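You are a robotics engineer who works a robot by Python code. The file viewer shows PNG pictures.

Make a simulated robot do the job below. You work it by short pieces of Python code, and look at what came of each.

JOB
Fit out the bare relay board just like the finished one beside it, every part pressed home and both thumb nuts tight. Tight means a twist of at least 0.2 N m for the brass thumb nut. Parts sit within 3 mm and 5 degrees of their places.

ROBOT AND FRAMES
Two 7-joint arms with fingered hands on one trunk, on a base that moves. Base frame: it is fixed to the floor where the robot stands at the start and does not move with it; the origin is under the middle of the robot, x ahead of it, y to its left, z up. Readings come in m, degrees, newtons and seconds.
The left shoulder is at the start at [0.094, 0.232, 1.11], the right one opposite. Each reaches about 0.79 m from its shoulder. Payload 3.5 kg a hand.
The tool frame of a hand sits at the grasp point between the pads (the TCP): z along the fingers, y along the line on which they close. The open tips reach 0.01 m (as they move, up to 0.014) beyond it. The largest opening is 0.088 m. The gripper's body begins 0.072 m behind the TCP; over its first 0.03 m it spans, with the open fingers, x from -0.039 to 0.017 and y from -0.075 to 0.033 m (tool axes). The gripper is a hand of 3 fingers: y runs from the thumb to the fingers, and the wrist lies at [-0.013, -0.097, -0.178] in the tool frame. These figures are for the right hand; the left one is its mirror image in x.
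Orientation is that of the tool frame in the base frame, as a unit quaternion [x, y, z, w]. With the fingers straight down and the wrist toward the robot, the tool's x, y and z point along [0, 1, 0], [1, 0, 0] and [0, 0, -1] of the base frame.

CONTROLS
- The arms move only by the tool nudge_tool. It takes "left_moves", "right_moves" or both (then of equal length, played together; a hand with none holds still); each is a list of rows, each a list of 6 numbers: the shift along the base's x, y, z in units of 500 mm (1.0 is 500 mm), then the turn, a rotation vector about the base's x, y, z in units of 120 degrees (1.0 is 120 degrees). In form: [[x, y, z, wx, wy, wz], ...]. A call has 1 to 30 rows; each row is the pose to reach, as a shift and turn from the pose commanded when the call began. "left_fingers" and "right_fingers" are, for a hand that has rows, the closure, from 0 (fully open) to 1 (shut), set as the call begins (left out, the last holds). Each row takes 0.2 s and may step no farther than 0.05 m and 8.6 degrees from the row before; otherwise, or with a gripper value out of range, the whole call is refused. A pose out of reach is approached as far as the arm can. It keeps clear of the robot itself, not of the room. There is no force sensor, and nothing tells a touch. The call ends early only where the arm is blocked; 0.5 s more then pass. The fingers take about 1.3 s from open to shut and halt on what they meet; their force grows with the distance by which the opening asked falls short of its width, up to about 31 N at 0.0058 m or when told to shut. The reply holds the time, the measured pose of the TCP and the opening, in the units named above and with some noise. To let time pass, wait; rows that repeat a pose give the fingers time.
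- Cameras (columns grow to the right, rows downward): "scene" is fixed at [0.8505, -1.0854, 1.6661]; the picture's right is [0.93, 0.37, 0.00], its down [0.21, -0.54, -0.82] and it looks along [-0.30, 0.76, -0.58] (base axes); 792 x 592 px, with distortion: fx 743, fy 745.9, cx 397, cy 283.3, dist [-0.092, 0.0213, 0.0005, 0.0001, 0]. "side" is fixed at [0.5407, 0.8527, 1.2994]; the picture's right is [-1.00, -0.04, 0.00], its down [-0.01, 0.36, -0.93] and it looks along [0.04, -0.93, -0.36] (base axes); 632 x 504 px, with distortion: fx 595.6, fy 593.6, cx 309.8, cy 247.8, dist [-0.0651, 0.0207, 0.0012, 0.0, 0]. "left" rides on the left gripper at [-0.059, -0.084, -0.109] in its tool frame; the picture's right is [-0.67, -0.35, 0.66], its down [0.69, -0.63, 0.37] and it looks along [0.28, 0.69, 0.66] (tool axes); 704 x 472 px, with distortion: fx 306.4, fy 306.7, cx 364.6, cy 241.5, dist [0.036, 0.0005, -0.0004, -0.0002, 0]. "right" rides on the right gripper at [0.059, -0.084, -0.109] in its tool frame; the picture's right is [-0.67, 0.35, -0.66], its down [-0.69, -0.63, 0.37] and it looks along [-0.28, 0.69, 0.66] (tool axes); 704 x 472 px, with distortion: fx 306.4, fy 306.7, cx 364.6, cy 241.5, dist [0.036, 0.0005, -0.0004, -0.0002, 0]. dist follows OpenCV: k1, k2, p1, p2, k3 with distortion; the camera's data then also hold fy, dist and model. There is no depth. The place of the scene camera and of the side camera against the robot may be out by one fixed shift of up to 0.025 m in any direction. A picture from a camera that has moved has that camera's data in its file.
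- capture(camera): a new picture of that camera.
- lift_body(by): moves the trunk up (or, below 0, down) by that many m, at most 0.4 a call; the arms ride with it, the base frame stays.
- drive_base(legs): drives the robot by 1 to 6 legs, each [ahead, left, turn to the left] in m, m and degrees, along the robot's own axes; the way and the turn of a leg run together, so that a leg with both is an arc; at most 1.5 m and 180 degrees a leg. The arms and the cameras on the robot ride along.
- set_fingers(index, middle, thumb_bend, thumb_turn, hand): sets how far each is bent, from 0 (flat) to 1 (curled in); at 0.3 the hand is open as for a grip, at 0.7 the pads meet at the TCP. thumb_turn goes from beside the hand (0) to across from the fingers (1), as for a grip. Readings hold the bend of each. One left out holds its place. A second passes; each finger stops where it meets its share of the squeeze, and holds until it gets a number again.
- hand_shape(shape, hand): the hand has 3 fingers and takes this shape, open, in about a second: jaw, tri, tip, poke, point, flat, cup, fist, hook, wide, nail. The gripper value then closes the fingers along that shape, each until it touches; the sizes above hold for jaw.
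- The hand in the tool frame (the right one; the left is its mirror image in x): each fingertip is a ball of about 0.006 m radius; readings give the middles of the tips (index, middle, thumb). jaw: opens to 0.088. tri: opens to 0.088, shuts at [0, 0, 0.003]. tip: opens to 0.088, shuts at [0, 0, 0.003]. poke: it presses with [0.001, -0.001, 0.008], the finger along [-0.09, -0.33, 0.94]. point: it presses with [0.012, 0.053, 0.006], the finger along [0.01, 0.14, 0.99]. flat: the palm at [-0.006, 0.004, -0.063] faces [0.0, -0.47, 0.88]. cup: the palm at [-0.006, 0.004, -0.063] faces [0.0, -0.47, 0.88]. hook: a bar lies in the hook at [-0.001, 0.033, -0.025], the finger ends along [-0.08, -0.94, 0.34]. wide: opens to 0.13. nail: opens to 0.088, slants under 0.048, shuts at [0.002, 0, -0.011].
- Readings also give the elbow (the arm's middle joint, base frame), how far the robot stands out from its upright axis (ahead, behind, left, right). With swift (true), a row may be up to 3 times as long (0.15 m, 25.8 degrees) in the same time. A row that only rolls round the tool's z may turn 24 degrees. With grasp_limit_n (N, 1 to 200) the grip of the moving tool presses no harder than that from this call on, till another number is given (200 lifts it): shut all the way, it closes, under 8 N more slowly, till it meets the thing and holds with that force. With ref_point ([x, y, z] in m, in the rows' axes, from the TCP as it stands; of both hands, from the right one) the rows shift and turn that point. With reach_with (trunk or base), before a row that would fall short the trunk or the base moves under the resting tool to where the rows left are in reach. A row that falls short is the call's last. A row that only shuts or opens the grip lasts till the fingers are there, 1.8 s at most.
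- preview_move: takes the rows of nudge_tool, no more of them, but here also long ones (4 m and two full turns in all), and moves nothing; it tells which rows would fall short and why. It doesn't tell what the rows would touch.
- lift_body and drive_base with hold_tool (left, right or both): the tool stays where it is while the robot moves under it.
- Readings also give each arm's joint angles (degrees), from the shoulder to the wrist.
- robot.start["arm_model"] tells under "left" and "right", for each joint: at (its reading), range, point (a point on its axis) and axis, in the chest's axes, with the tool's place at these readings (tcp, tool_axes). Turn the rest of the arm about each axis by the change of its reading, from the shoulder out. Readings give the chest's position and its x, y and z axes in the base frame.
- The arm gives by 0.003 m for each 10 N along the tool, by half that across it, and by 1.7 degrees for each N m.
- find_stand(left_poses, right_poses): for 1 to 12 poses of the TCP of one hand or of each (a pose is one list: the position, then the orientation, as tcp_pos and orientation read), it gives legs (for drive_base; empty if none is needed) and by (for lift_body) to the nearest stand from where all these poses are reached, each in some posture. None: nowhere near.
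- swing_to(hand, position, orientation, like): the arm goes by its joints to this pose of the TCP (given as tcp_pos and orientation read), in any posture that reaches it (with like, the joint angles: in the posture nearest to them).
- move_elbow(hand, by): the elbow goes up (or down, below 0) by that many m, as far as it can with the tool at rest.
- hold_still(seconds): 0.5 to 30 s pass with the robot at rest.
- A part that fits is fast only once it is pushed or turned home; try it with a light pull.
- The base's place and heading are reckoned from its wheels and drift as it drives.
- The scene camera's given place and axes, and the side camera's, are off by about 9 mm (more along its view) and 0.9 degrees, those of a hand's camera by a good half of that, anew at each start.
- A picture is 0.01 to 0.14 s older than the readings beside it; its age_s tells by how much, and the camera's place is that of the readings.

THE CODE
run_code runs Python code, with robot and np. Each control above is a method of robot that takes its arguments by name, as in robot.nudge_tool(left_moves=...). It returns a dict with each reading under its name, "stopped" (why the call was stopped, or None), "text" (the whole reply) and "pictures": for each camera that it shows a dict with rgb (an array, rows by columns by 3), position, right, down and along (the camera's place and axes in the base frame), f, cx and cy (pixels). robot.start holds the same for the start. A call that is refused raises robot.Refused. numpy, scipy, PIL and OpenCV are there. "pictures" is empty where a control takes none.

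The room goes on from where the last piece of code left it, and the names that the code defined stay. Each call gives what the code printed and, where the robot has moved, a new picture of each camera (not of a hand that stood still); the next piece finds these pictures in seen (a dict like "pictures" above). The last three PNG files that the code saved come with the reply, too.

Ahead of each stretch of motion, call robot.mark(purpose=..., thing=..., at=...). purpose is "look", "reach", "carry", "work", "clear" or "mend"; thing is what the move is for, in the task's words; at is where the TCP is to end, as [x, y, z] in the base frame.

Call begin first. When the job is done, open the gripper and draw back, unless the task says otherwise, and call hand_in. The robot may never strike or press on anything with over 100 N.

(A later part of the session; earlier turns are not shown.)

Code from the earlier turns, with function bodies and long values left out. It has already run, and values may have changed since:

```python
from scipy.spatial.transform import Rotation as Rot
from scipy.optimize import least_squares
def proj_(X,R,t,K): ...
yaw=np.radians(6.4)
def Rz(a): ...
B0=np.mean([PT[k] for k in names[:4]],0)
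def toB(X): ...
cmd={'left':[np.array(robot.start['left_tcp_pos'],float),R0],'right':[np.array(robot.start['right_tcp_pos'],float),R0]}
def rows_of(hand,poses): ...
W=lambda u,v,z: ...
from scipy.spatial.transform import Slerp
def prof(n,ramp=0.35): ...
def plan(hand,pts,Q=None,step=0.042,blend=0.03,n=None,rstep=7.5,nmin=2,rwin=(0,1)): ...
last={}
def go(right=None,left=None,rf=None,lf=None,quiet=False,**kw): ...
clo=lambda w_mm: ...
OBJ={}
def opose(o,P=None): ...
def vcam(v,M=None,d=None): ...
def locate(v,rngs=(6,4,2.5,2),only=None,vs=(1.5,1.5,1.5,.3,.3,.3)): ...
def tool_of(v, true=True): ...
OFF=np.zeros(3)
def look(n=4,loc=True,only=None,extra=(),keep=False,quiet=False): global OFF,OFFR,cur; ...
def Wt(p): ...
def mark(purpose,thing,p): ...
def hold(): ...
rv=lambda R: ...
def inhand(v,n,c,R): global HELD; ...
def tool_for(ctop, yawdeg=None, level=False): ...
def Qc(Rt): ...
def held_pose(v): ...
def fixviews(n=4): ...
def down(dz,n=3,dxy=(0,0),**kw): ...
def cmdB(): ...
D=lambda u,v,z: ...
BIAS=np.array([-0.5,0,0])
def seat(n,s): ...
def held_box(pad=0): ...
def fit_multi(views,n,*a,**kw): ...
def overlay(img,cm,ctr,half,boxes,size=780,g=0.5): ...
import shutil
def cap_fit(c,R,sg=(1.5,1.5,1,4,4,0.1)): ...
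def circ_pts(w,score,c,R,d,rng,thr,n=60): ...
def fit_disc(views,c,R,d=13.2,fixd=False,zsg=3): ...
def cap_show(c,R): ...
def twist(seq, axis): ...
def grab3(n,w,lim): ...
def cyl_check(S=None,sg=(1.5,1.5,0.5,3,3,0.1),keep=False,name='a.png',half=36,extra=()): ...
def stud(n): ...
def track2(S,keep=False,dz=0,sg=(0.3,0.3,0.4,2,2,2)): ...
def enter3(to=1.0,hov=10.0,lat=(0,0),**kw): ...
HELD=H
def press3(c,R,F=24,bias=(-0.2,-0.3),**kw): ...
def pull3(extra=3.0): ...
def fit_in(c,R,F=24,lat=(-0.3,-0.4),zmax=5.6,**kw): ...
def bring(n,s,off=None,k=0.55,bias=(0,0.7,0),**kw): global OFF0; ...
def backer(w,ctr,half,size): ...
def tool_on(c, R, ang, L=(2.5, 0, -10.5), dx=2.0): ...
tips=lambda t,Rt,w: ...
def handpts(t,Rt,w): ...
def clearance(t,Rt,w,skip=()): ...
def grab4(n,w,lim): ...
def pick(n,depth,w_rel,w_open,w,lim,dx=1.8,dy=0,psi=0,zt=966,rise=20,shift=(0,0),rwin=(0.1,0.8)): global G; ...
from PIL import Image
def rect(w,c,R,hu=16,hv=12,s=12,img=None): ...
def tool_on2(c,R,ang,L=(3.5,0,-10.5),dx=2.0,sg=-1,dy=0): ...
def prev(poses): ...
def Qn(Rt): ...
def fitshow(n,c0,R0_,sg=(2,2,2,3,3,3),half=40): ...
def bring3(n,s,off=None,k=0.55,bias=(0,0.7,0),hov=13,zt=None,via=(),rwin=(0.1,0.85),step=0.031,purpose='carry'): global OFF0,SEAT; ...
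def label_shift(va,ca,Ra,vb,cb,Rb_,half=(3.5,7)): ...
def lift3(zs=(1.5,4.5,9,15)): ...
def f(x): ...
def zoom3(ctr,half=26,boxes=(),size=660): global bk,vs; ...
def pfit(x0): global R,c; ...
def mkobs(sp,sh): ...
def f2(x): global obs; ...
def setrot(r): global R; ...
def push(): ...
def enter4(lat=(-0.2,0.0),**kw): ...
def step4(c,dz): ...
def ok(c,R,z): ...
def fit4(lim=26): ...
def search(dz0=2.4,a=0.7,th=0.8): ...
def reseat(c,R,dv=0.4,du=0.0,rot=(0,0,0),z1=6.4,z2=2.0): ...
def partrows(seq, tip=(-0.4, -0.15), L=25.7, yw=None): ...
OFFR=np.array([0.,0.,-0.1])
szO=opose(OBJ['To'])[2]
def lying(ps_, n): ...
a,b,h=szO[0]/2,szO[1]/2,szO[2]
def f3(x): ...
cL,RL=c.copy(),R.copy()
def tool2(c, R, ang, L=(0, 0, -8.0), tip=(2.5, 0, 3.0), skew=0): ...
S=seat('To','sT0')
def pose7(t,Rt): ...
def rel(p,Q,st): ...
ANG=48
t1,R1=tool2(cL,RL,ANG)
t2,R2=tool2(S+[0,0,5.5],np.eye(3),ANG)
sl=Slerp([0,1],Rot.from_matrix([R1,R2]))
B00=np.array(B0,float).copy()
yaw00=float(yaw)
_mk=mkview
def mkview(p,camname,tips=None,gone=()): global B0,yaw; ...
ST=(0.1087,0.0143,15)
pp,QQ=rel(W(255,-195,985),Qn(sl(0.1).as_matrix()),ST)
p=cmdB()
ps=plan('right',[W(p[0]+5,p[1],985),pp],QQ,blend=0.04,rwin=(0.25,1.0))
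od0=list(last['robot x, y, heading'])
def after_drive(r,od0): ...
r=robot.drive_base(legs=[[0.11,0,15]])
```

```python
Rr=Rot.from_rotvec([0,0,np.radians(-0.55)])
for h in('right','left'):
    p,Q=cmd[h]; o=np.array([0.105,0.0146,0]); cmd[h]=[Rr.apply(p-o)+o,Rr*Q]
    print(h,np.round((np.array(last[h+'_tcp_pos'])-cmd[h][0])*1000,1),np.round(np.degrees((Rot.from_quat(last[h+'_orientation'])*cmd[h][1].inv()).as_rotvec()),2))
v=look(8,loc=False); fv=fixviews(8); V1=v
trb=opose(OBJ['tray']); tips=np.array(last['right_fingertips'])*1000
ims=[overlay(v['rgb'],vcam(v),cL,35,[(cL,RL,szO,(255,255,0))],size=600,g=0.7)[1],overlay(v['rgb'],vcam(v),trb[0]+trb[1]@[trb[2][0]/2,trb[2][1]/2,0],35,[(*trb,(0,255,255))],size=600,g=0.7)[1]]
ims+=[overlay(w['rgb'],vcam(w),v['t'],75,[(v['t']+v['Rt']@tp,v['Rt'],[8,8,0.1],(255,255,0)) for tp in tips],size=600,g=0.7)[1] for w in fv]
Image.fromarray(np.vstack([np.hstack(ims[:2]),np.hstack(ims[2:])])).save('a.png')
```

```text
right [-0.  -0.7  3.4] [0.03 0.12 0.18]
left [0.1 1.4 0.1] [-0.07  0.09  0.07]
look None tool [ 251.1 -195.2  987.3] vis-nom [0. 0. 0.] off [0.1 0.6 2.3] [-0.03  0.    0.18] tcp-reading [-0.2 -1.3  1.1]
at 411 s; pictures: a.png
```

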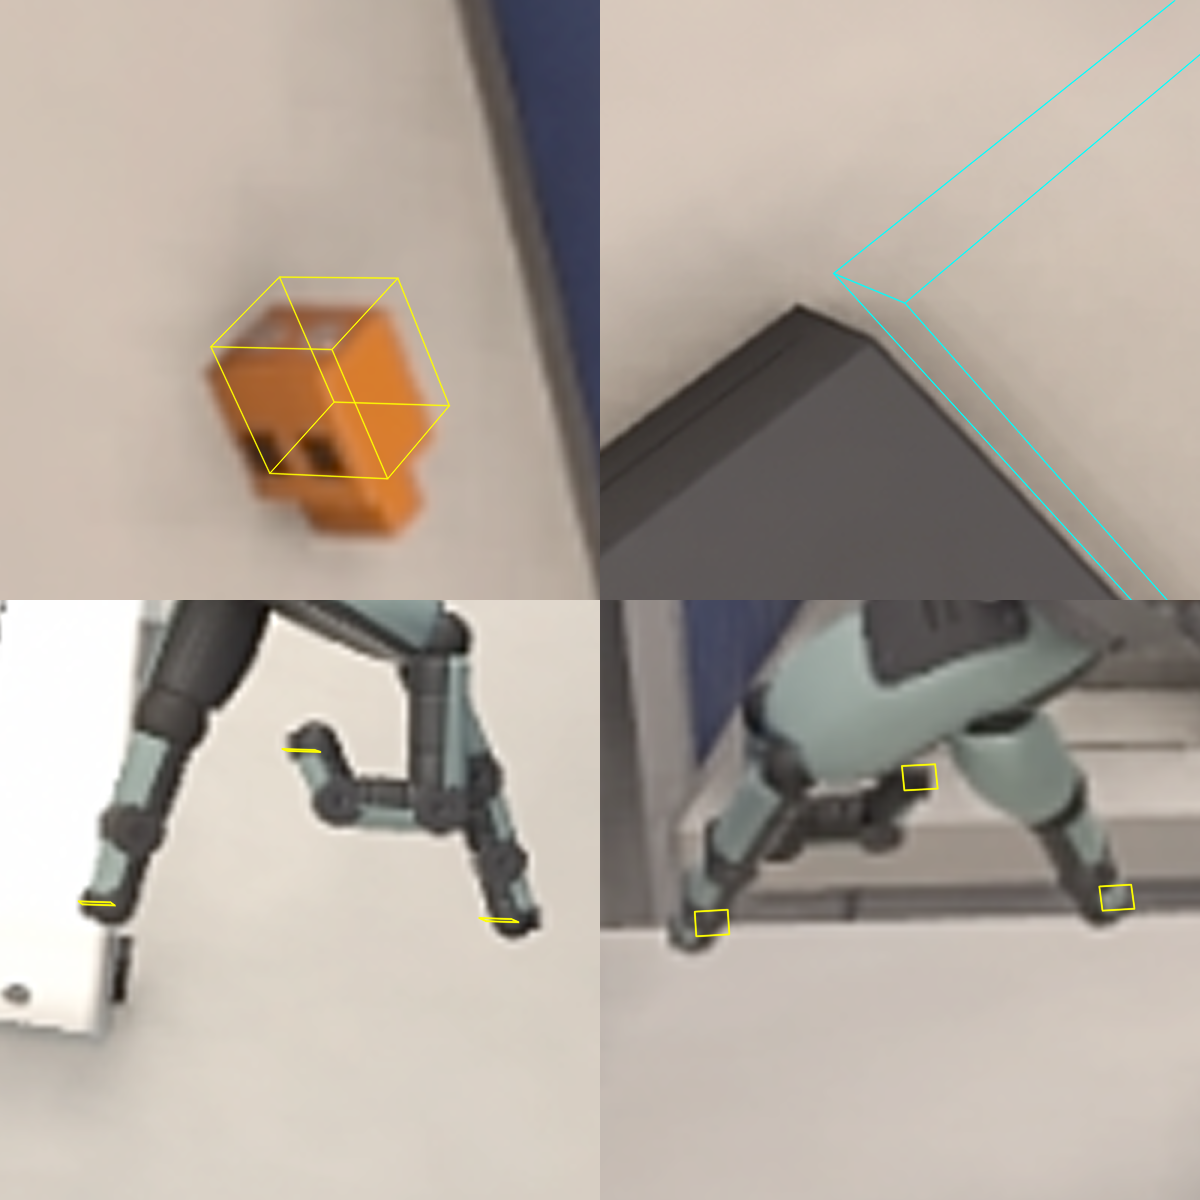

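```python
cm=vcam(v); tc=trb[0]+trb[1]@[trb[2][0]/2,trb[2][1]/2,0]; bA=backer(v,cL,35,600); bB=backer(v,tc,35,600)
def nearest(bk_,pts,pred):
    uv=proj_(pts,*cm); return pts[np.argmin(np.linalg.norm(uv-bk_(pred),axis=1))]
cor=np.array([cL+RL@[i*a,j*b,-k*h] for i in(-1,1) for j in(-1,1) for k in(0,1)])
PP=[(nearest(bA,cor,p0),bA(p1)) for p0,p1 in(((211,347),(204,371)),((280,277),(272,304)),((398,278),(386,308)),((449,406),(436,438)),((270,473),(258,499)))]
PP+=[(tc,bB((272,340)))]*2+[(tc-[0,0,trb[2][2]],bB((198,305)))]*2
def apply_drift(x,piv):
    # true = piv + Rz(x2)(nominal - piv) + (x0,x1): fold it into the board frame
    global B0,yaw
    th=np.radians(x[2]); piv=np.array(piv,float)*[1,1,0]
    o=piv+Rz(-th)@(-piv-[x[0],x[1],0])      # where the true origin lies in the nominal frame
    B0=np.array(B0,float)+Rz(yaw)@o/1000; yaw=yaw-th
def fd(x,piv=v['t']):
    th=np.radians(x[2]); return np.concatenate([proj_(piv+Rz(-th)@(P-piv-[x[0],x[1],x[3]]),*cm)[0]-uv for P,uv in PP]+[[x[2]/0.5*0.5,x[3]/0.7*0.5]])
r=least_squares(fd,[3,3,0,0]); print(r.x.round(2),r.fun.round(1))
t_old=v['t'].copy(); apply_drift(r.x,t_old); print(B0,np.degrees(yaw))
v=look(8,loc=False); print((v['t']-t_old).round(1))
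ims=[overlay(v['rgb'],vcam(v),cL,35,[(cL,RL,szO,(255,255,0))],size=450,g=0.7)[1],overlay(v['rgb'],vcam(v),tc,35,[(*trb,(0,255,255))],size=450,g=0.7)[1]]
ims+=[overlay(w['rgb'],vcam(w),v['t'],75,[(v['t']+v['Rt']@tp,v['Rt'],[8,8,0.1],(255,255,0)) for tp in tips],size=450,g=0.7)[1] for w in fixviews()]
Image.fromarray(np.hstack(ims)).save('a.png')
```

```text
Traceback (most recent call last):
  File "code218", line 4, in <module>
    cor=np.array([cL+RL@[i*a,j*b,-k*h] for i in(-1,1) for j in(-1,1) for k in(0,1)])
                     ~~^~~~~~~~~~~~~~~
numpy._core._exceptions._UFuncNoLoopError: ufunc 'matmul' did not contain a loop with signature matching types (dtype('float64'), dtype('<U32')) -> None
at 411 s; pictures: none, as the robot has not moved
```

```python
a,b,h=szO[0]/2,szO[1]/2,szO[2]
cor=np.array([cL+RL@[i*a,j*b,-k*h] for i in(-1,1) for j in(-1,1) for k in(0,1)])
PP=[(nearest(bA,cor,p0),bA(p1)) for p0,p1 in(((211,347),(204,371)),((280,277),(272,304)),((398,278),(386,308)),((449,406),(436,438)),((270,473),(258,499)))]
PP+=[(tc,bB((272,340)))]*2+[(tc-[0,0,trb[2][2]],bB((198,305)))]*2
def apply_drift(x,piv):
    # true = piv + Rz(x2)(nominal - piv) + (x0,x1): fold it into the board frame
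    global B0,yaw
    th=np.radians(x[2]); piv=np.array(piv,float)*[1,1,0]
    o=piv+Rz(-th)@(-piv-[x[0],x[1],0])      # where the true origin lies in the nominal frame
    B0=np.array(B0,float)+Rz(yaw)@o/1000; yaw=yaw-th
def fd(x,piv=v['t']):
    th=np.radians(x[2]); return np.concatenate([proj_(piv+Rz(-th)@(P-piv-[x[0],x[1],x[3]]),*cm)[0]-uv for P,uv in PP]+[[x[2]/0.5*0.5,x[3]/0.7*0.5]])
r=least_squares(fd,[3,3,0,0]); print(r.x.round(2),r.fun.round(1))
t_old=v['t'].copy(); apply_drift(r.x,t_old); print(B0,np.degrees(yaw),W(0,0,900))
v=look(8,loc=False); print((v['t']-t_old).round(1))
ims=[overlay(v['rgb'],vcam(v),cL,35,[(cL,RL,szO,(255,255,0))],size=450,g=0.7)[1],overlay(v['rgb'],vcam(v),tc,35,[(*trb,(0,255,255))],size=450,g=0.7)[1]]
ims+=[overlay(w['rgb'],vcam(w),v['t'],75,[(v['t']+v['Rt']@tp,v['Rt'],[8,8,0.1],(255,255,0)) for tp in tips],size=450,g=0.7)[1] for w in fixviews()]
Image.fromarray(np.hstack(ims)).save('a.png')
```

```text
[ 3.51  1.25  0.4  -0.38] [-0.6  0.4 -0.4  0.   0.2 -0.2  0.4 -0.5  0.1  0.3 -0.3 -0.4 -0.3 -0.4  0.3  0.4  0.3  0.4  0.4 -0.3]
[ 0.5458 -0.0268  0.8704] 6.003512489035421 [ 0.5458 -0.0268  0.9   ]
look None tool [ 254.6 -193.9  987.3] vis-nom [0. 0. 0.] off [0.1 0.6 2.3] [-0.03 -0.    0.17] tcp-reading [-0.2 -1.3  1.1]
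[3.5 1.2 0. ]
at 414 s; pictures: a.png
```

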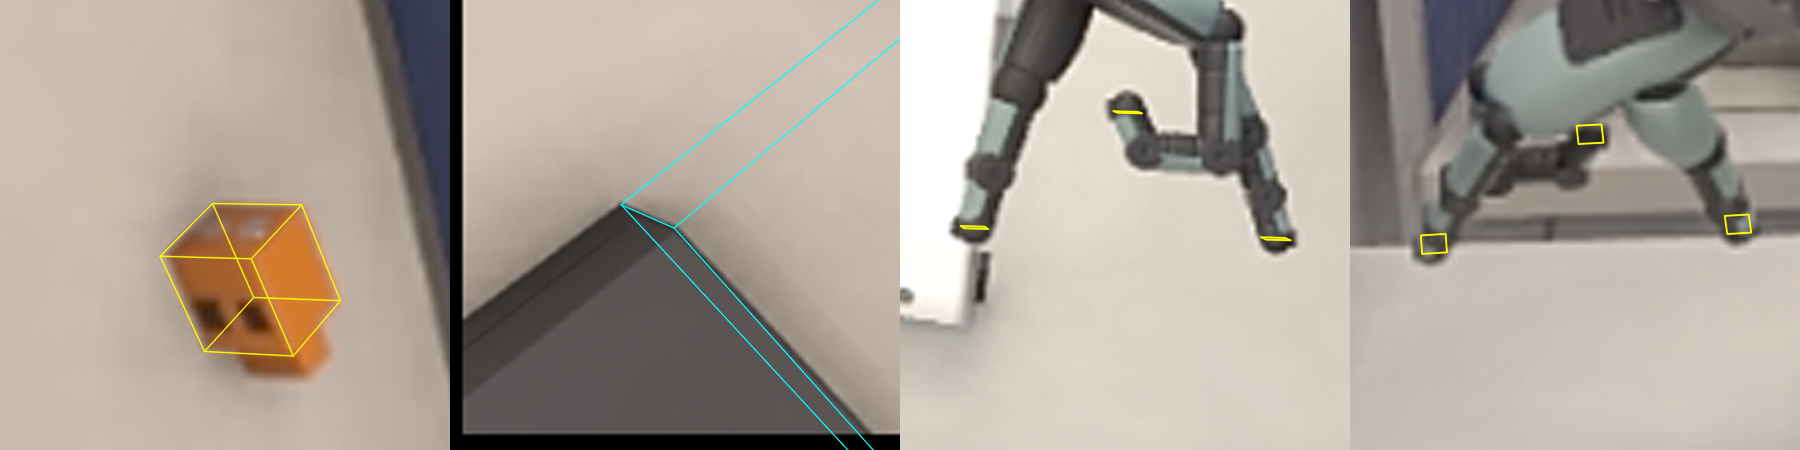

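```python
TIP=(0.6,0,2.6)
t1,R1=tool2(cL,RL,ANG,L=(0,0,-8.3),tip=TIP); print(t1)
mark('mend','orange terminal block',t1)
ps=plan('right',[Wt(t1+[-15,0,60]),Wt(t1+[0,0,22])],Qc(R1),blend=0.03,rwin=(0,0.8),step=0.035); print(len(ps))
go(right=ps,rf=clo(27)); print(last['right_elbow'],last['right_joint angles'],np.round(np.array(last['right_fingertips'])*1000,1).tolist())
def relfit(c0,R0_,n='To',half=30,sg=(2,2,0.6,1,1,3)):
    # the block as the hand camera sees it (nominal arm pose), and the tips as the fixed cameras see them
    v=look(8,loc=False,quiet=True); sz=opose(OBJ[n])[2]; fv=fixviews(8)
    c,R,cnt,e=fit_multi([v],n,c0,R0_,sg=sg,rngs=(5,3,2,1.5)); print('tool',v['t'].round(1),'off',OFF.round(1),'hand-cam block',c.round(1),(c-c0).round(1),np.degrees(Rot.from_matrix(R@R0_.T).as_rotvec()).round(1),cnt,e)
    tips=np.array(last['right_fingertips'])*1000; tb=[(v['t']+v['Rt']@tips[i],np.eye(3),[8,8,0.1],(0,255,255)) for i in(0,2)]
    Image.fromarray(np.hstack([overlay(w['rgb'],vcam(w),(c+v['t'])/2,half,[(c,R,sz,(255,255,0))]+tb,size=640,g=0.7)[1] for w in [v]+fv])).save('a.png')
    return c,R
c,R=relfit(cL,RL,half=36)
```

```text
[ 365.4658 -195.3965  871.3823]
6
t=415.7 stop None cmdB [ 365.4 -196.   891.1] err [0.9 0.2 0.5] rot [0.1  0.1  0.18] w 0.0257
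[0.5482, -0.2469, 1.048] [80.3, 46.6, -58.9, 51.1, 50.0, -75.7, 37.5] [[-0.4, 16.8, 3.0], [-7.1, -2.7, -41.2], [0.3, -19.2, 2.2]]
tool [ 367.3 -196.3  892.4] off [ 1.9 -0.3  1.4] hand-cam block [ 368.6 -191.3  867.4] [ 4.4 -2.8 -1.7] [-0.5 -1.  -2.6] {'right': 142} 0.12
at 416 s; pictures: scene, right, side, a.png
```

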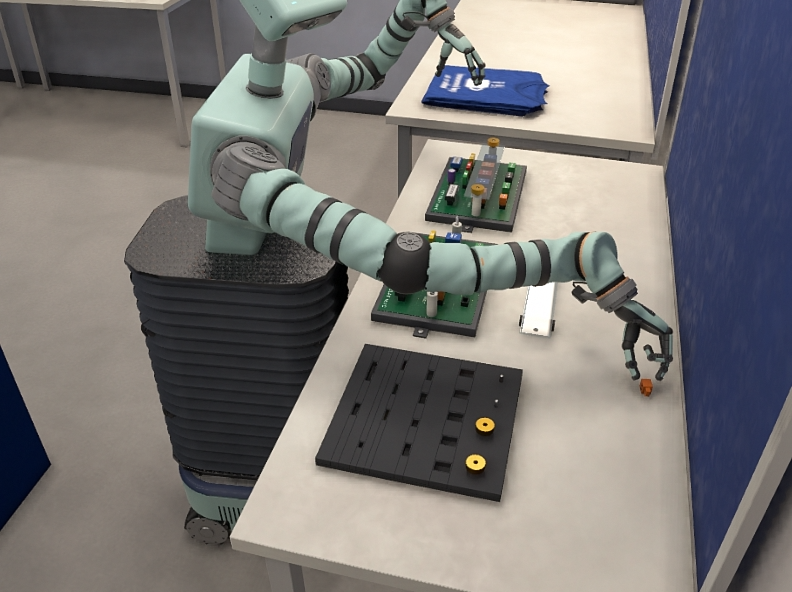

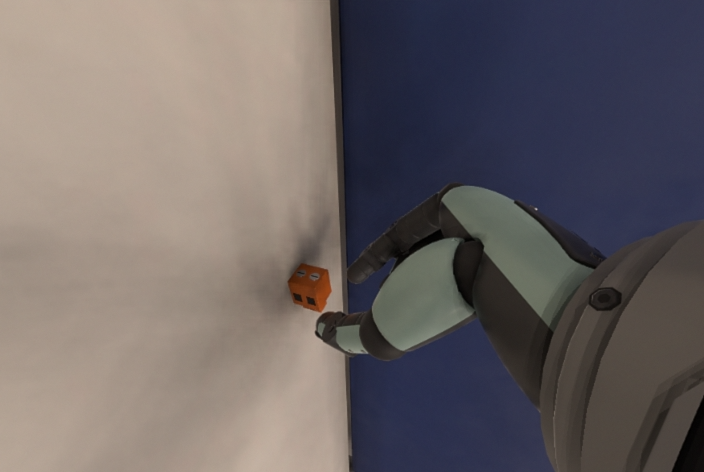

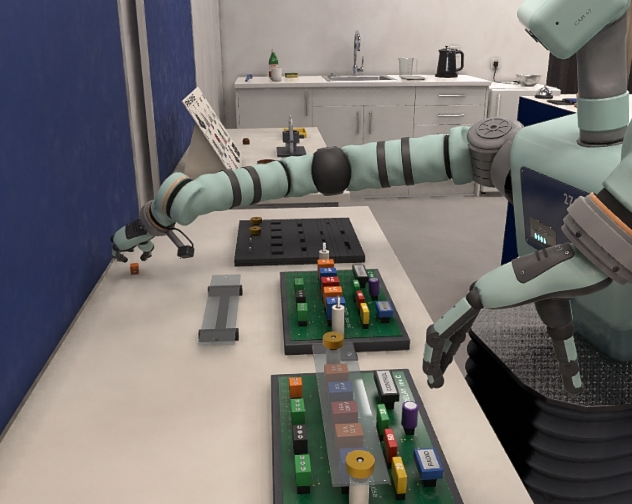

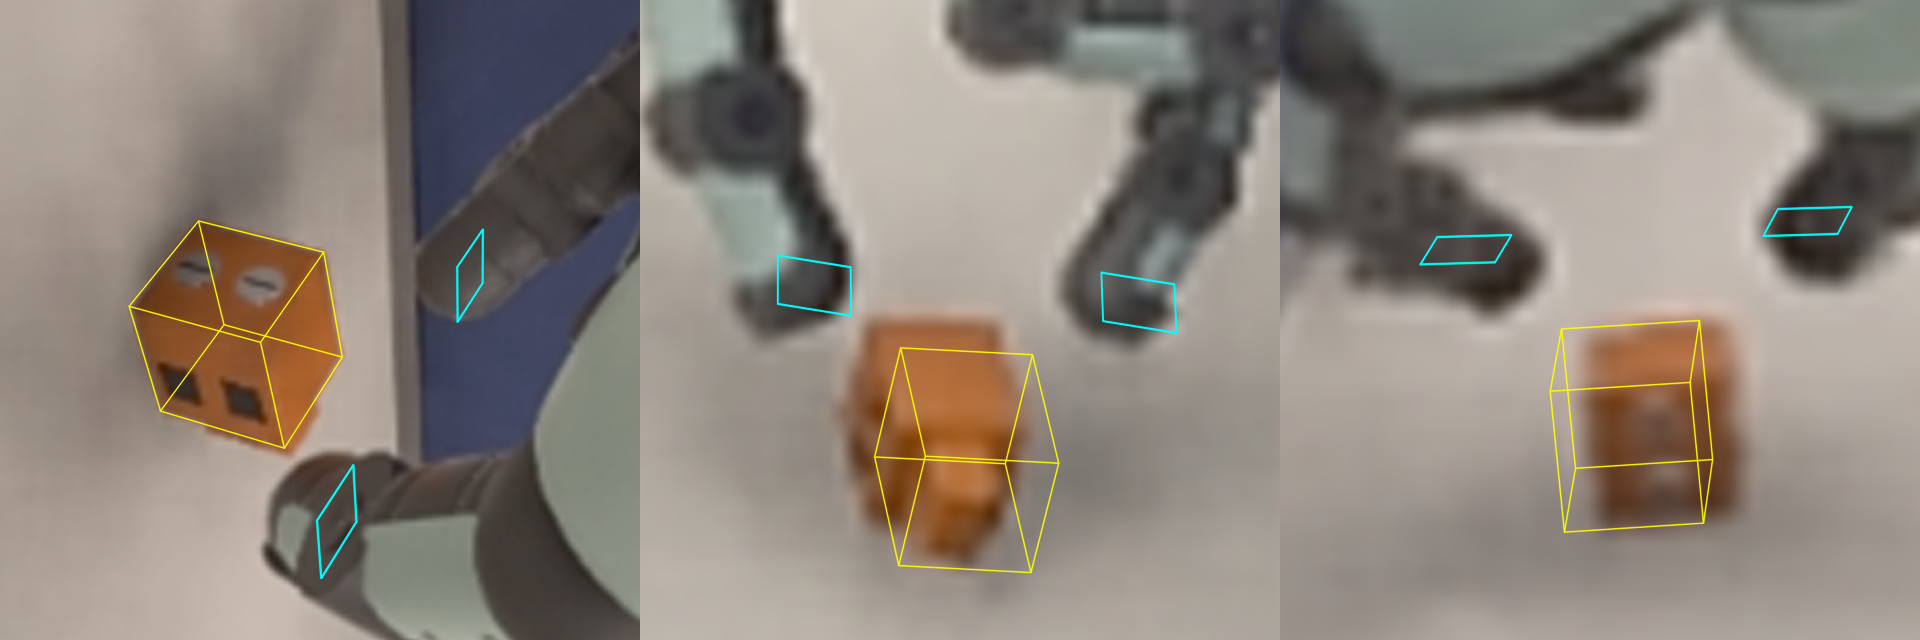

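```python
offT=np.array([-0.1,0.9,0.9]); g=t1+[0.6,0,0.6]-offT; Q=Qc(R1); p=cmdB()
go(right=[(W(*np.r_[p[:2]+(g-p)[:2]*min(1,0.4+f_*1.2),p[2]+(g-p)[2]*f_]),Q) for f_ in prof(4,0.3)]); print(last['right_elbow'])
c,R=relfit(cL+[2,-1,0.5],RL,half=30,sg=(1,1,0.6,1,1,3))
```

```text
t=416.8 stop None cmdB [ 366.2 -196.3  871.1] err [ 0.7 -0.   1.3] rot [ 0.06 -0.09  0.32] w 0.0284
[0.5488, -0.2394, 1.0375]
tool [ 366.7 -197.   873.4] off [ 0.6 -0.7  2.3] hand-cam block [ 367.3 -192.6  868.1] [ 1.2 -3.1 -1.4] [-0.2 -0.4 -1. ] {'right': 97} 0.09
at 417 s; pictures: scene, right, side, a.png
```

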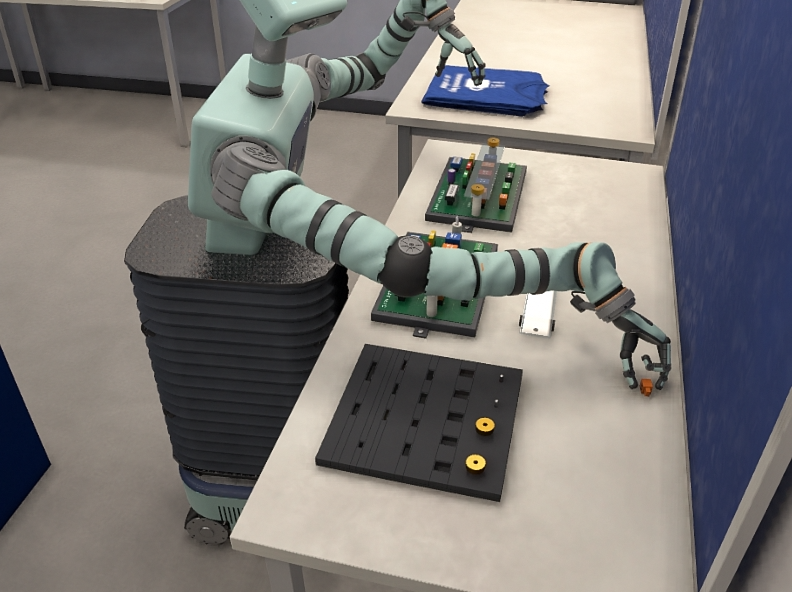

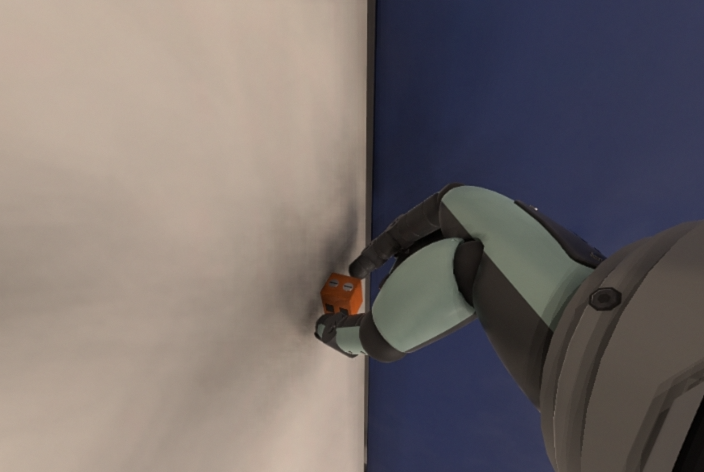

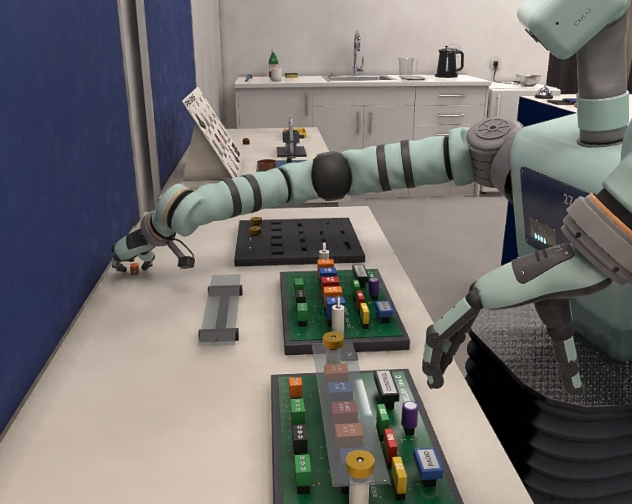

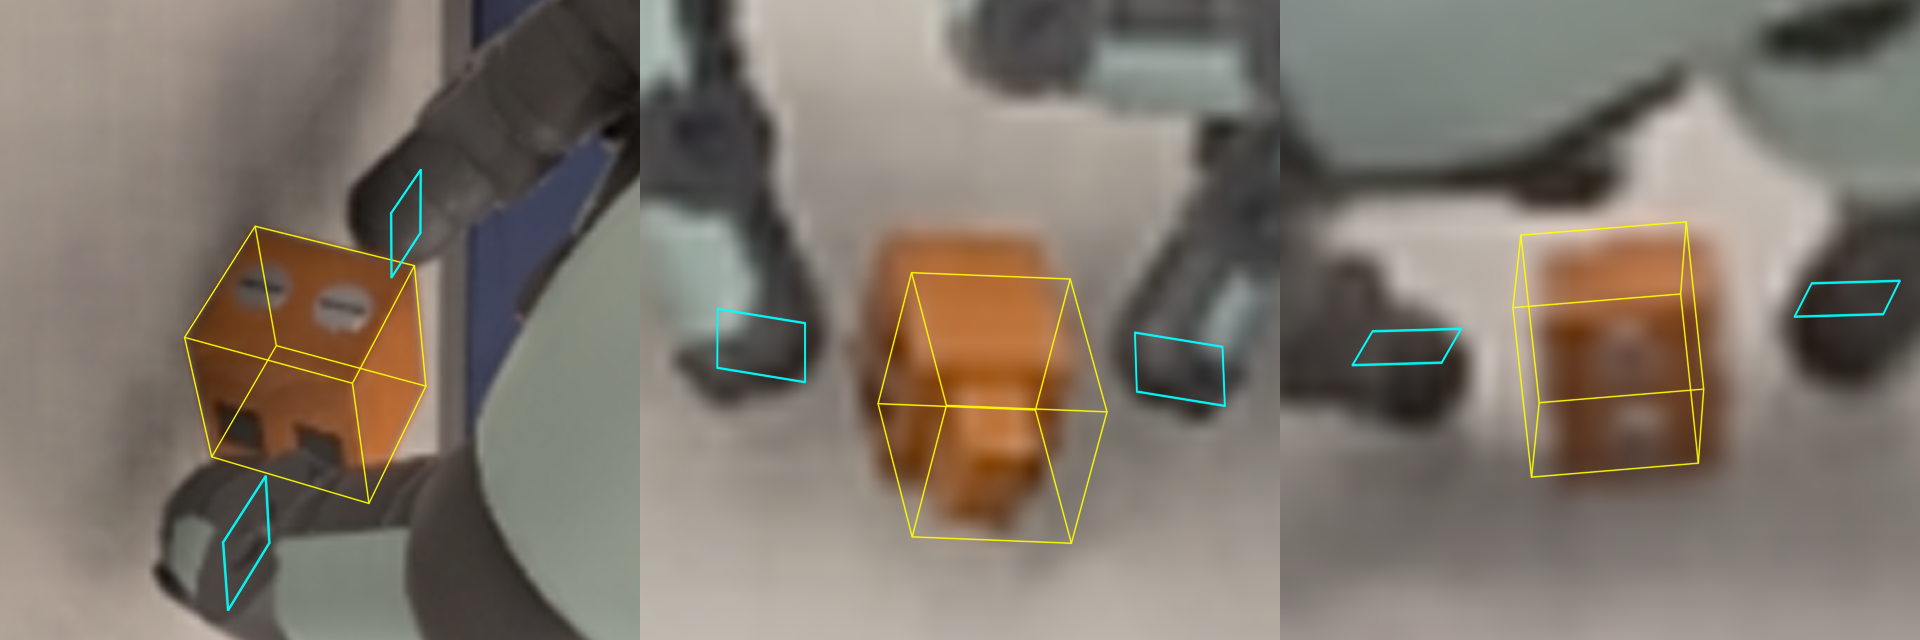

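```python
down(1.5,1,dxy=(0.4,-1.0),quiet=True)
go(right=hold(),rf=clo(9),grasp_limit_n=7); print(np.round(np.array(last['right_fingertips'])*1000,1).tolist())
c,R=relfit(c,R,half=30,sg=(1,1,0.6,2,2,3)); inhand(cur,'To',c,R); H0=HELD['c'].copy(); print(H0.round(1),np.degrees(Rot.from_matrix(HELD['R']).as_rotvec()).round(1)); shutil.copy('a.png','b.png')
assert 0.011<last['right_grip_width']<0.017
p,Q=cmd['right']; go(right=[(p+D(-z*0.2,0,z),Q) for z in(4,12,20,26)]); print(np.round(np.array(last['right_fingertips'])*1000,1).tolist())
v=look(loc=False,quiet=True); c,R=relfit(*held_pose(v),half=30,sg=(1,1,1,3,3,3)); inhand(cur,'To',c,R); print(HELD['c'].round(1),np.degrees(Rot.from_matrix(HELD['R']).as_rotvec()).round(1))
```

```text
t=419.0 stop None cmdB [ 366.6 -197.3  869.6] err [ 0.6 -0.2  1.6] rot [ 0.06 -0.09  0.32] w 0.0129
[[1.1, 9.6, 2.8], [-6.6, -2.4, -43.4], [0.2, -13.3, 2.4]]
tool [ 367.7 -195.9  871.8] off [1.2 1.4 2.2] hand-cam block [ 367.1 -190.2  868. ] [-0.3  2.5 -0.2] [-4.5  1.3  4. ] {'right': 44} 0.11
[ 6.8  0.4 -1. ] [97.8 92.7 45.2]
t=420.2 stop None cmdB [ 361.4 -197.3  895.6] err [1.4 0.5 0.9] rot [ 0.06 -0.06 -0.03] w 0.0129
[[1.1, 9.6, 2.8], [-7.5, -1.6, -49.5], [0.2, -13.3, 2.4]]
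tool [ 363.1 -197.4  897.9] off [ 1.7 -0.1  2.3] hand-cam block [ 362.7 -191.9  894.1] [ 0.2 -0.3  0. ] [ 3.6  1.6 -1.3] {'right': 43} 0.08
[ 6.6  0.6 -0.8] [101.2  95.3  44. ]
at 420 s; pictures: scene, right, side, b.png, a.png
```

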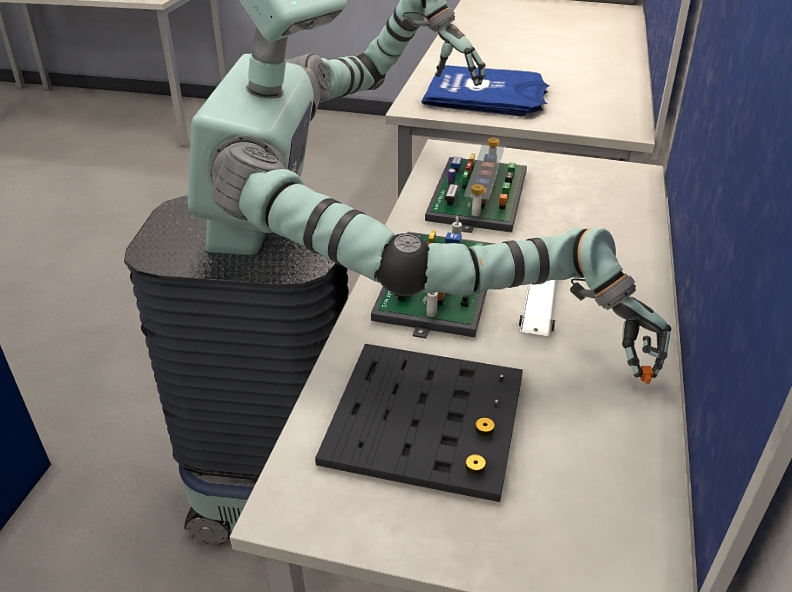

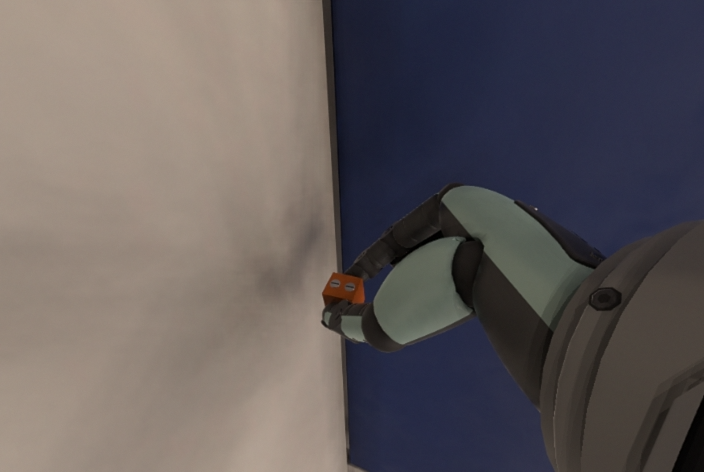

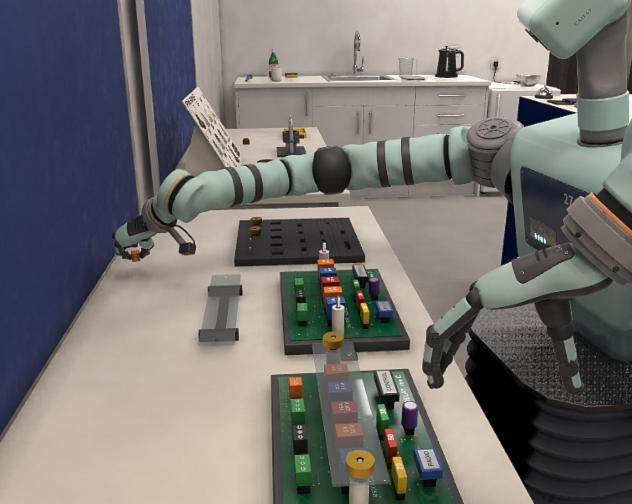

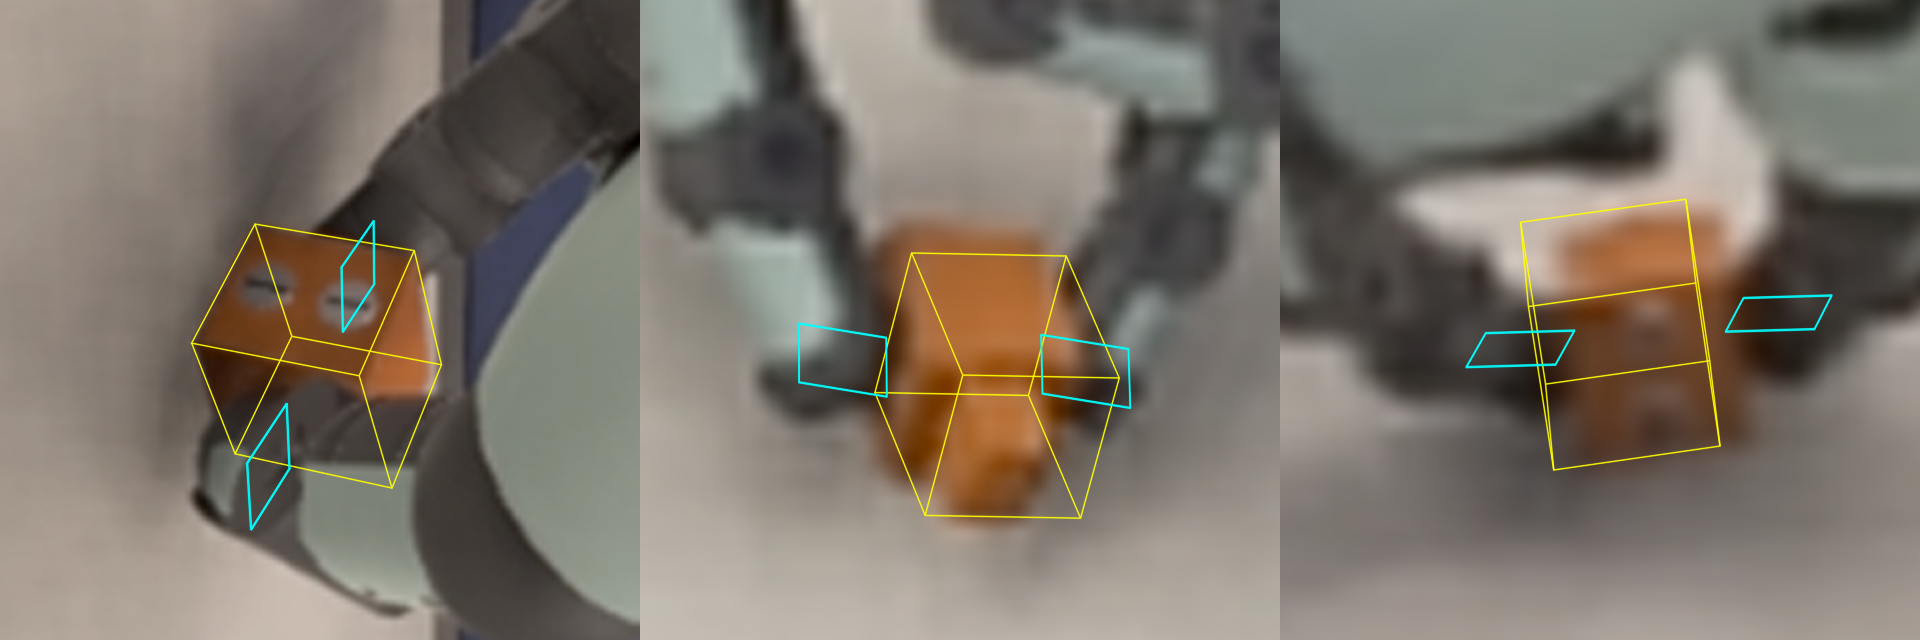

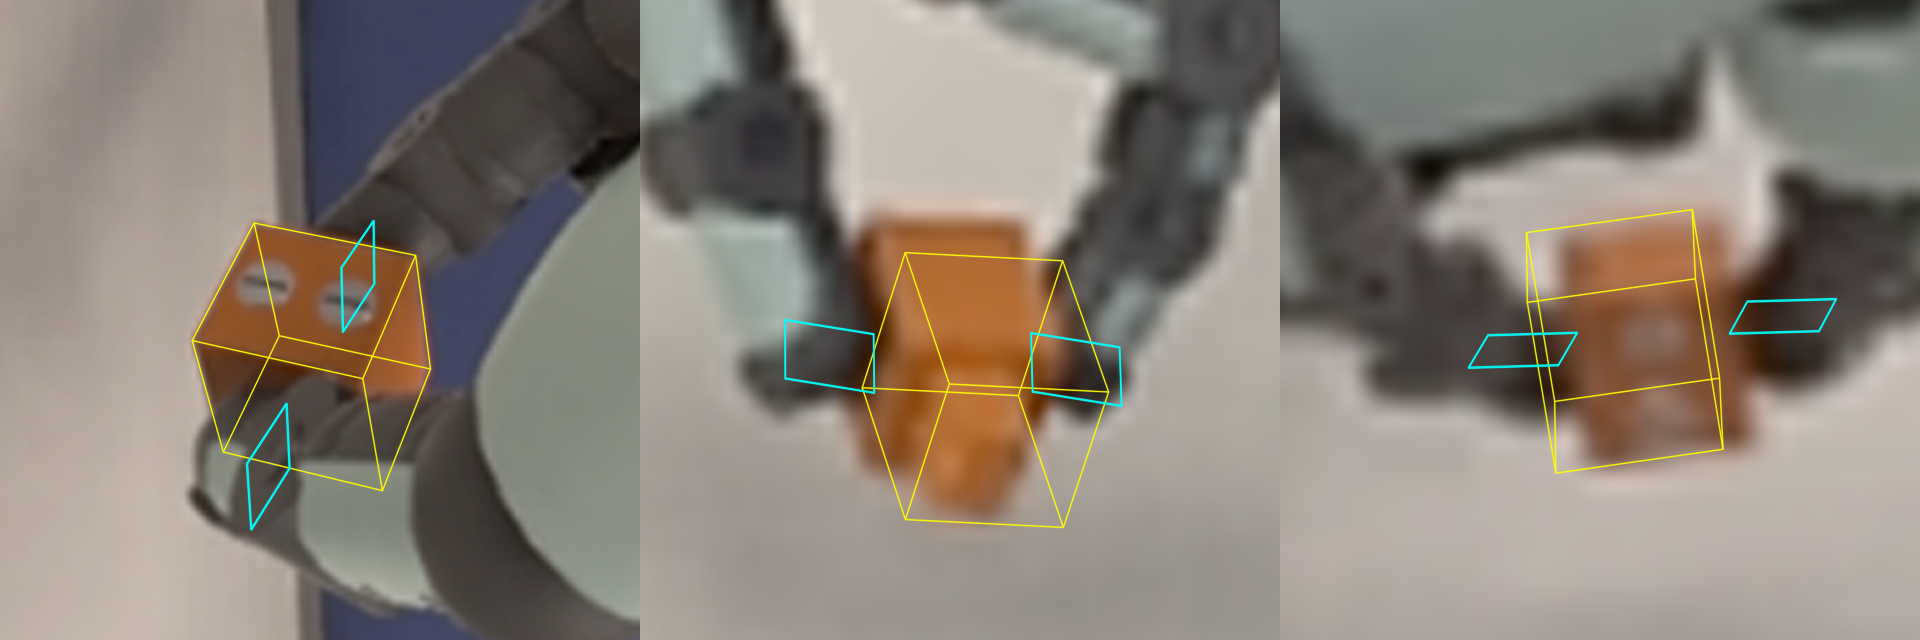

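```python
cp=vcam(cur)[1]; c=c+(cp-c)/np.linalg.norm(cp-c)*2.0; inhand(cur,'To',c,R); HELD['q']=1
SEAT=S=seat('To','sT0')-BIAS*0.5
t2,R2=tool_for(S+[0,0,32],level=True); off2=np.array([0.3,1.0,2.8])
ps=plan('right',[W(330,-185,945),W(*(t2-off2+[45,-15,35])),W(*(t2-off2))],Qn(R2),blend=0.04,rwin=(0.03,0.9),step=0.035,rstep=8.0)
print(len(ps),t2.round(1),[clearance(toB(a_)[0]*1000+off2,Rz(yaw).T@b_.as_matrix(),13)[0] for a_,b_ in ps[-5:]],prev(ps)[:30])
mark('mend','orange terminal block',tool_for(S,level=True)[0])
go(right=ps); print(last['right_elbow'],last['right_joint angles'],np.round(np.array(last['right_fingertips'])*1000,1).tolist())
```

```text
18 [ 55.9 -78.2 932.8] [(62.9, 'studm'), (42.7, 'studm'), (28.2, 'studm'), (19.5, 'studm'), (16.7, 'studm')] every row is in reach
right fi
t=424.2 stop None cmdB [ 55.6 -79.2 930. ] err [-0.3 -0.2  1.2] rot [-0.27 -0.11  0.1 ] w 0.0127
[0.3635, -0.4766, 1.1121] [10.4, 96.5, -10.6, 132.7, 66.1, -25.8, 100.8] [[1.1, 9.8, 3.0], [-7.5, -1.6, -49.5], [1.5, -11.7, 2.4]]
at 424 s; pictures: scene, right, side
```

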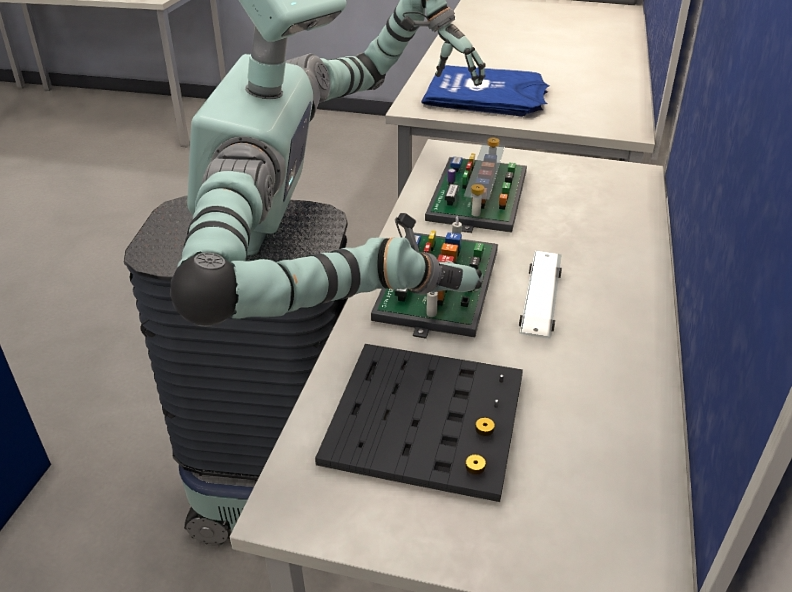

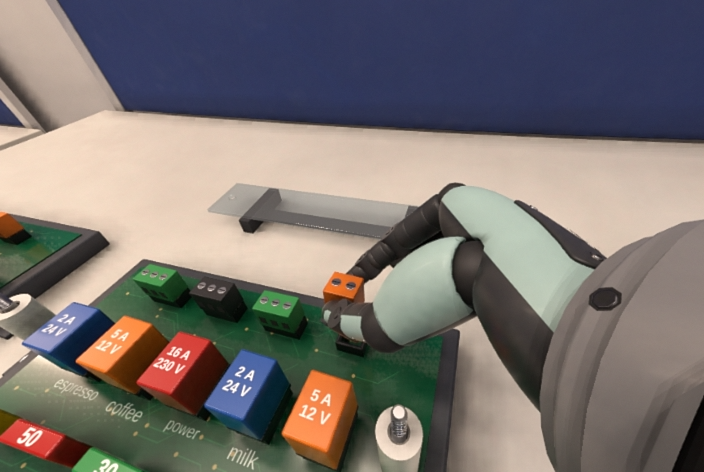

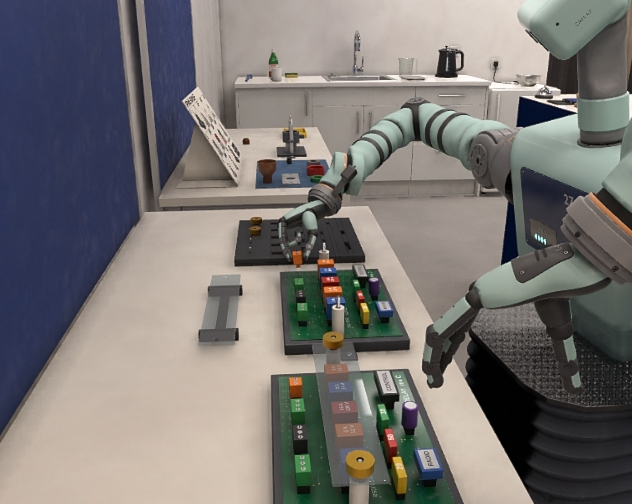

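```python
def rebase(extra=()):
    v=look(8,loc=False,quiet=True,extra=extra); st=locate(v,rngs=(8,6,4,2.5,2),vs=(3,3,1,.2,.2,.6)); t,Rt=tool_of(v); tn,Rn=tool_of(v,False)
    dr=np.degrees(Rot.from_matrix(Rt@Rn.T).as_rotvec()); print('located',st,(t-tn).round(2),dr.round(2)); apply_drift([*(t-tn)[:2],dr[2]],tn); print(B0,np.degrees(yaw))
rebase([held_box()])
def fit2(S,dz=0,sg=(1.5,1.5,1.5,3,3,3),half=24,cams=(1,)):
    n=HELD['n']; sz=opose(OBJ[n])[2]; v=look(6,extra=[held_box()],quiet=True); c0,R0_=held_pose(v); c0=c0+[0,0,dz]; fv=fixviews(8); fv=[fv[i] for i in cams]
    c,R,cnt,e=fit_multi([v]+fv,n,c0,R0_,hb=(),sg=sg,rngs=(4,2.5,1.5,1.2)); inhand(v,n,c,R); HELD['q']=1
    print('tool',v['t'].round(1),'off',OFF.round(1),OFFR.round(1),'| moved',(c-c0).round(1),'rot',rv(R).round(1),cnt,e,'| to seat',(c-S).round(1),'tip',(c-R[:,2]*25.7-S)[:2].round(2),'in hand',HELD['c'].round(1))
    bx=[(c,R,sz,(255,255,0)),(c-R[:,2]*sz[2],R,[7.4,12,8.1],(255,0,255)),(*opose(OBJ['sT0']),(0,255,255))]
    ct=(c+S)/2-[0,0,12]; ims=[overlay(w['rgb'],vcam(w),ct,half,bx,size=640,g=0.6) for w in [v]+fv]
    Image.fromarray(np.hstack([ims[0][1]]+[x for i in ims[1:] for x in i[::-1]])).save('a.png'); return c,R
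c,R=fit2(S,half=36)
```

```text
located (243, 0.14) [ 0.44  2.5  -0.15] [ 0.11 -0.07 -0.17]
[ 0.5454 -0.0296  0.8704] 6.172971742829004
tool [ 56.2 -78.3 932. ] off [ 0.1 -1.6  2. ] [-0.3 -0.1 -0.1] | moved [ 0.3 -0.8  0.7] rot [ 2.8  5.1 -0.7] {'right': 37, 'side': 25} 0.14 | to seat [ 0.6 -0.8 31.8] tip [-1.64  0.5 ] in hand [ 7.2 -0.2 -3.4]
at 424 s; pictures: a.png
```

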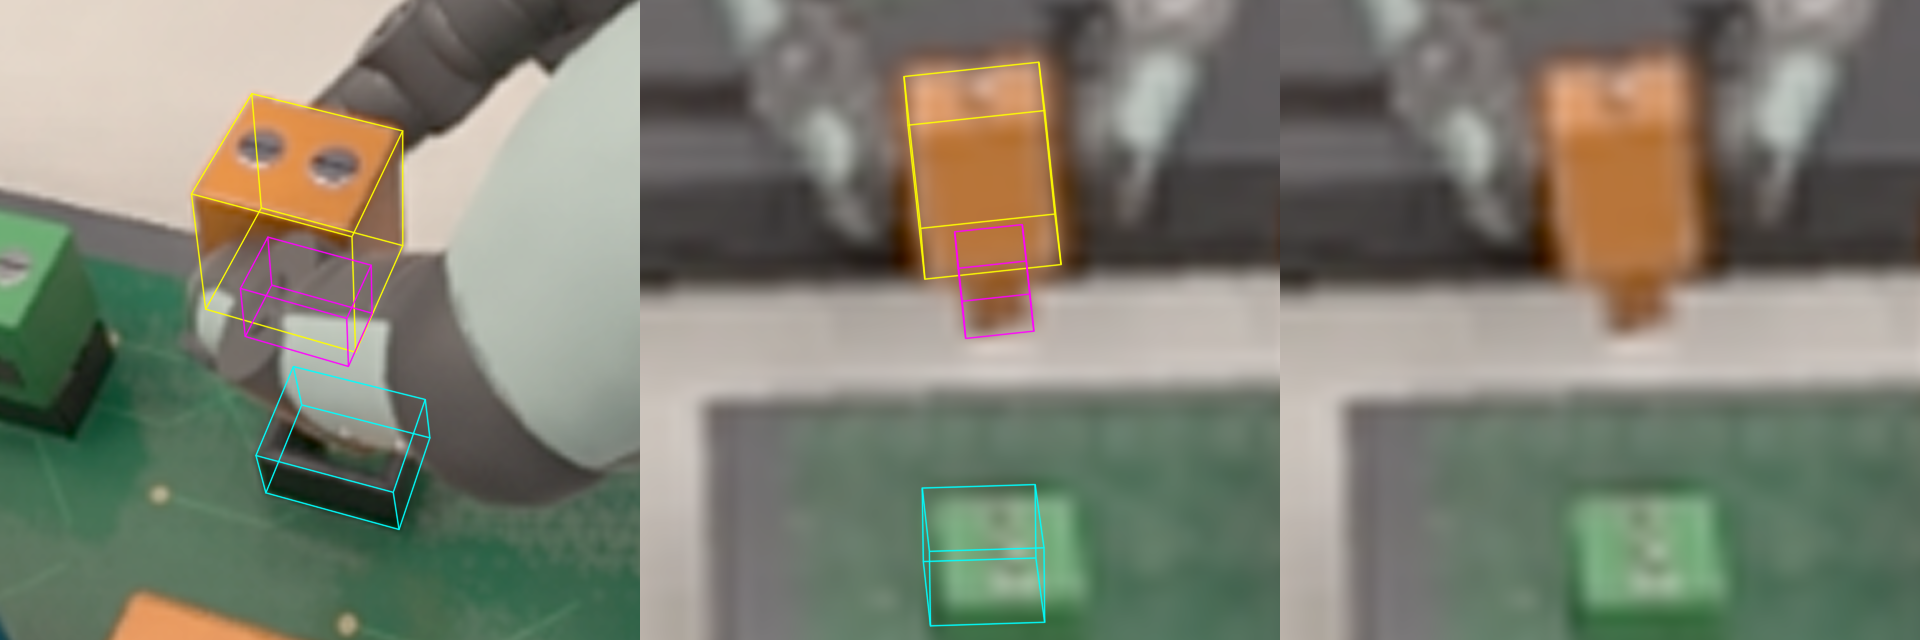

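```python
c=c+[-0.3,0,0]; setrot([2.5,3.7,-0.5]); OFF0=OFF.copy()
for z in(13,5,0):
    t,Rt=tool_for(S+[0,0,z],level=True); print(z,t.round(1),clearance(t,Rt,12,skip=('sT0',)))
print('lean',np.degrees(np.arccos(-Rt[2,2])).round(1))
t,Rt=tool_for(S+[0,0,12.5],level=True); mark('mend','orange terminal block',tool_for(S,level=True)[0])
go(right=plan('right',[Wt(t)],Qc(Rt),n=4,rwin=(0,0.7))); print(last['right_elbow'])
c,R=fit2(S,half=26)
```

```text
13 [ 56.4 -77.8 913.3] [(5.6, 'studm'), (8.1, 'Ro1@'), (10.6, 'SP1@')]
5 [ 56.4 -77.8 905.3] [(4.1, 'studm'), (5.2, 'Ro1@'), (6.2, 'SP1@')]
0 [ 56.4 -77.8 900.3] [(2.8, 'studm'), (3.3, 'SP1@'), (3.9, 'Ro1@')]
lean 46.0
t=425.5 stop None cmdB [ 56.2 -76.3 910.8] err [1.3 0.8 2.4] rot [-0.05  0.04 -0.17] w 0.0127
[0.3605, -0.4807, 1.0782]
tool [ 56.9 -77.  912.7] off [ 0.6 -0.8  1.9] [-0.2  0.1 -0.2] | moved [ 0.1  0.1 -0. ] rot [ 0.3  2.  -1.1] {'right': 38, 'side': 33} 0.11 | to seat [ 0.7  0.8 12.4] tip [-0.21  0.99] in hand [ 7.2 -0.3 -3.3]
at 425 s; pictures: scene, right, side, a.png
```

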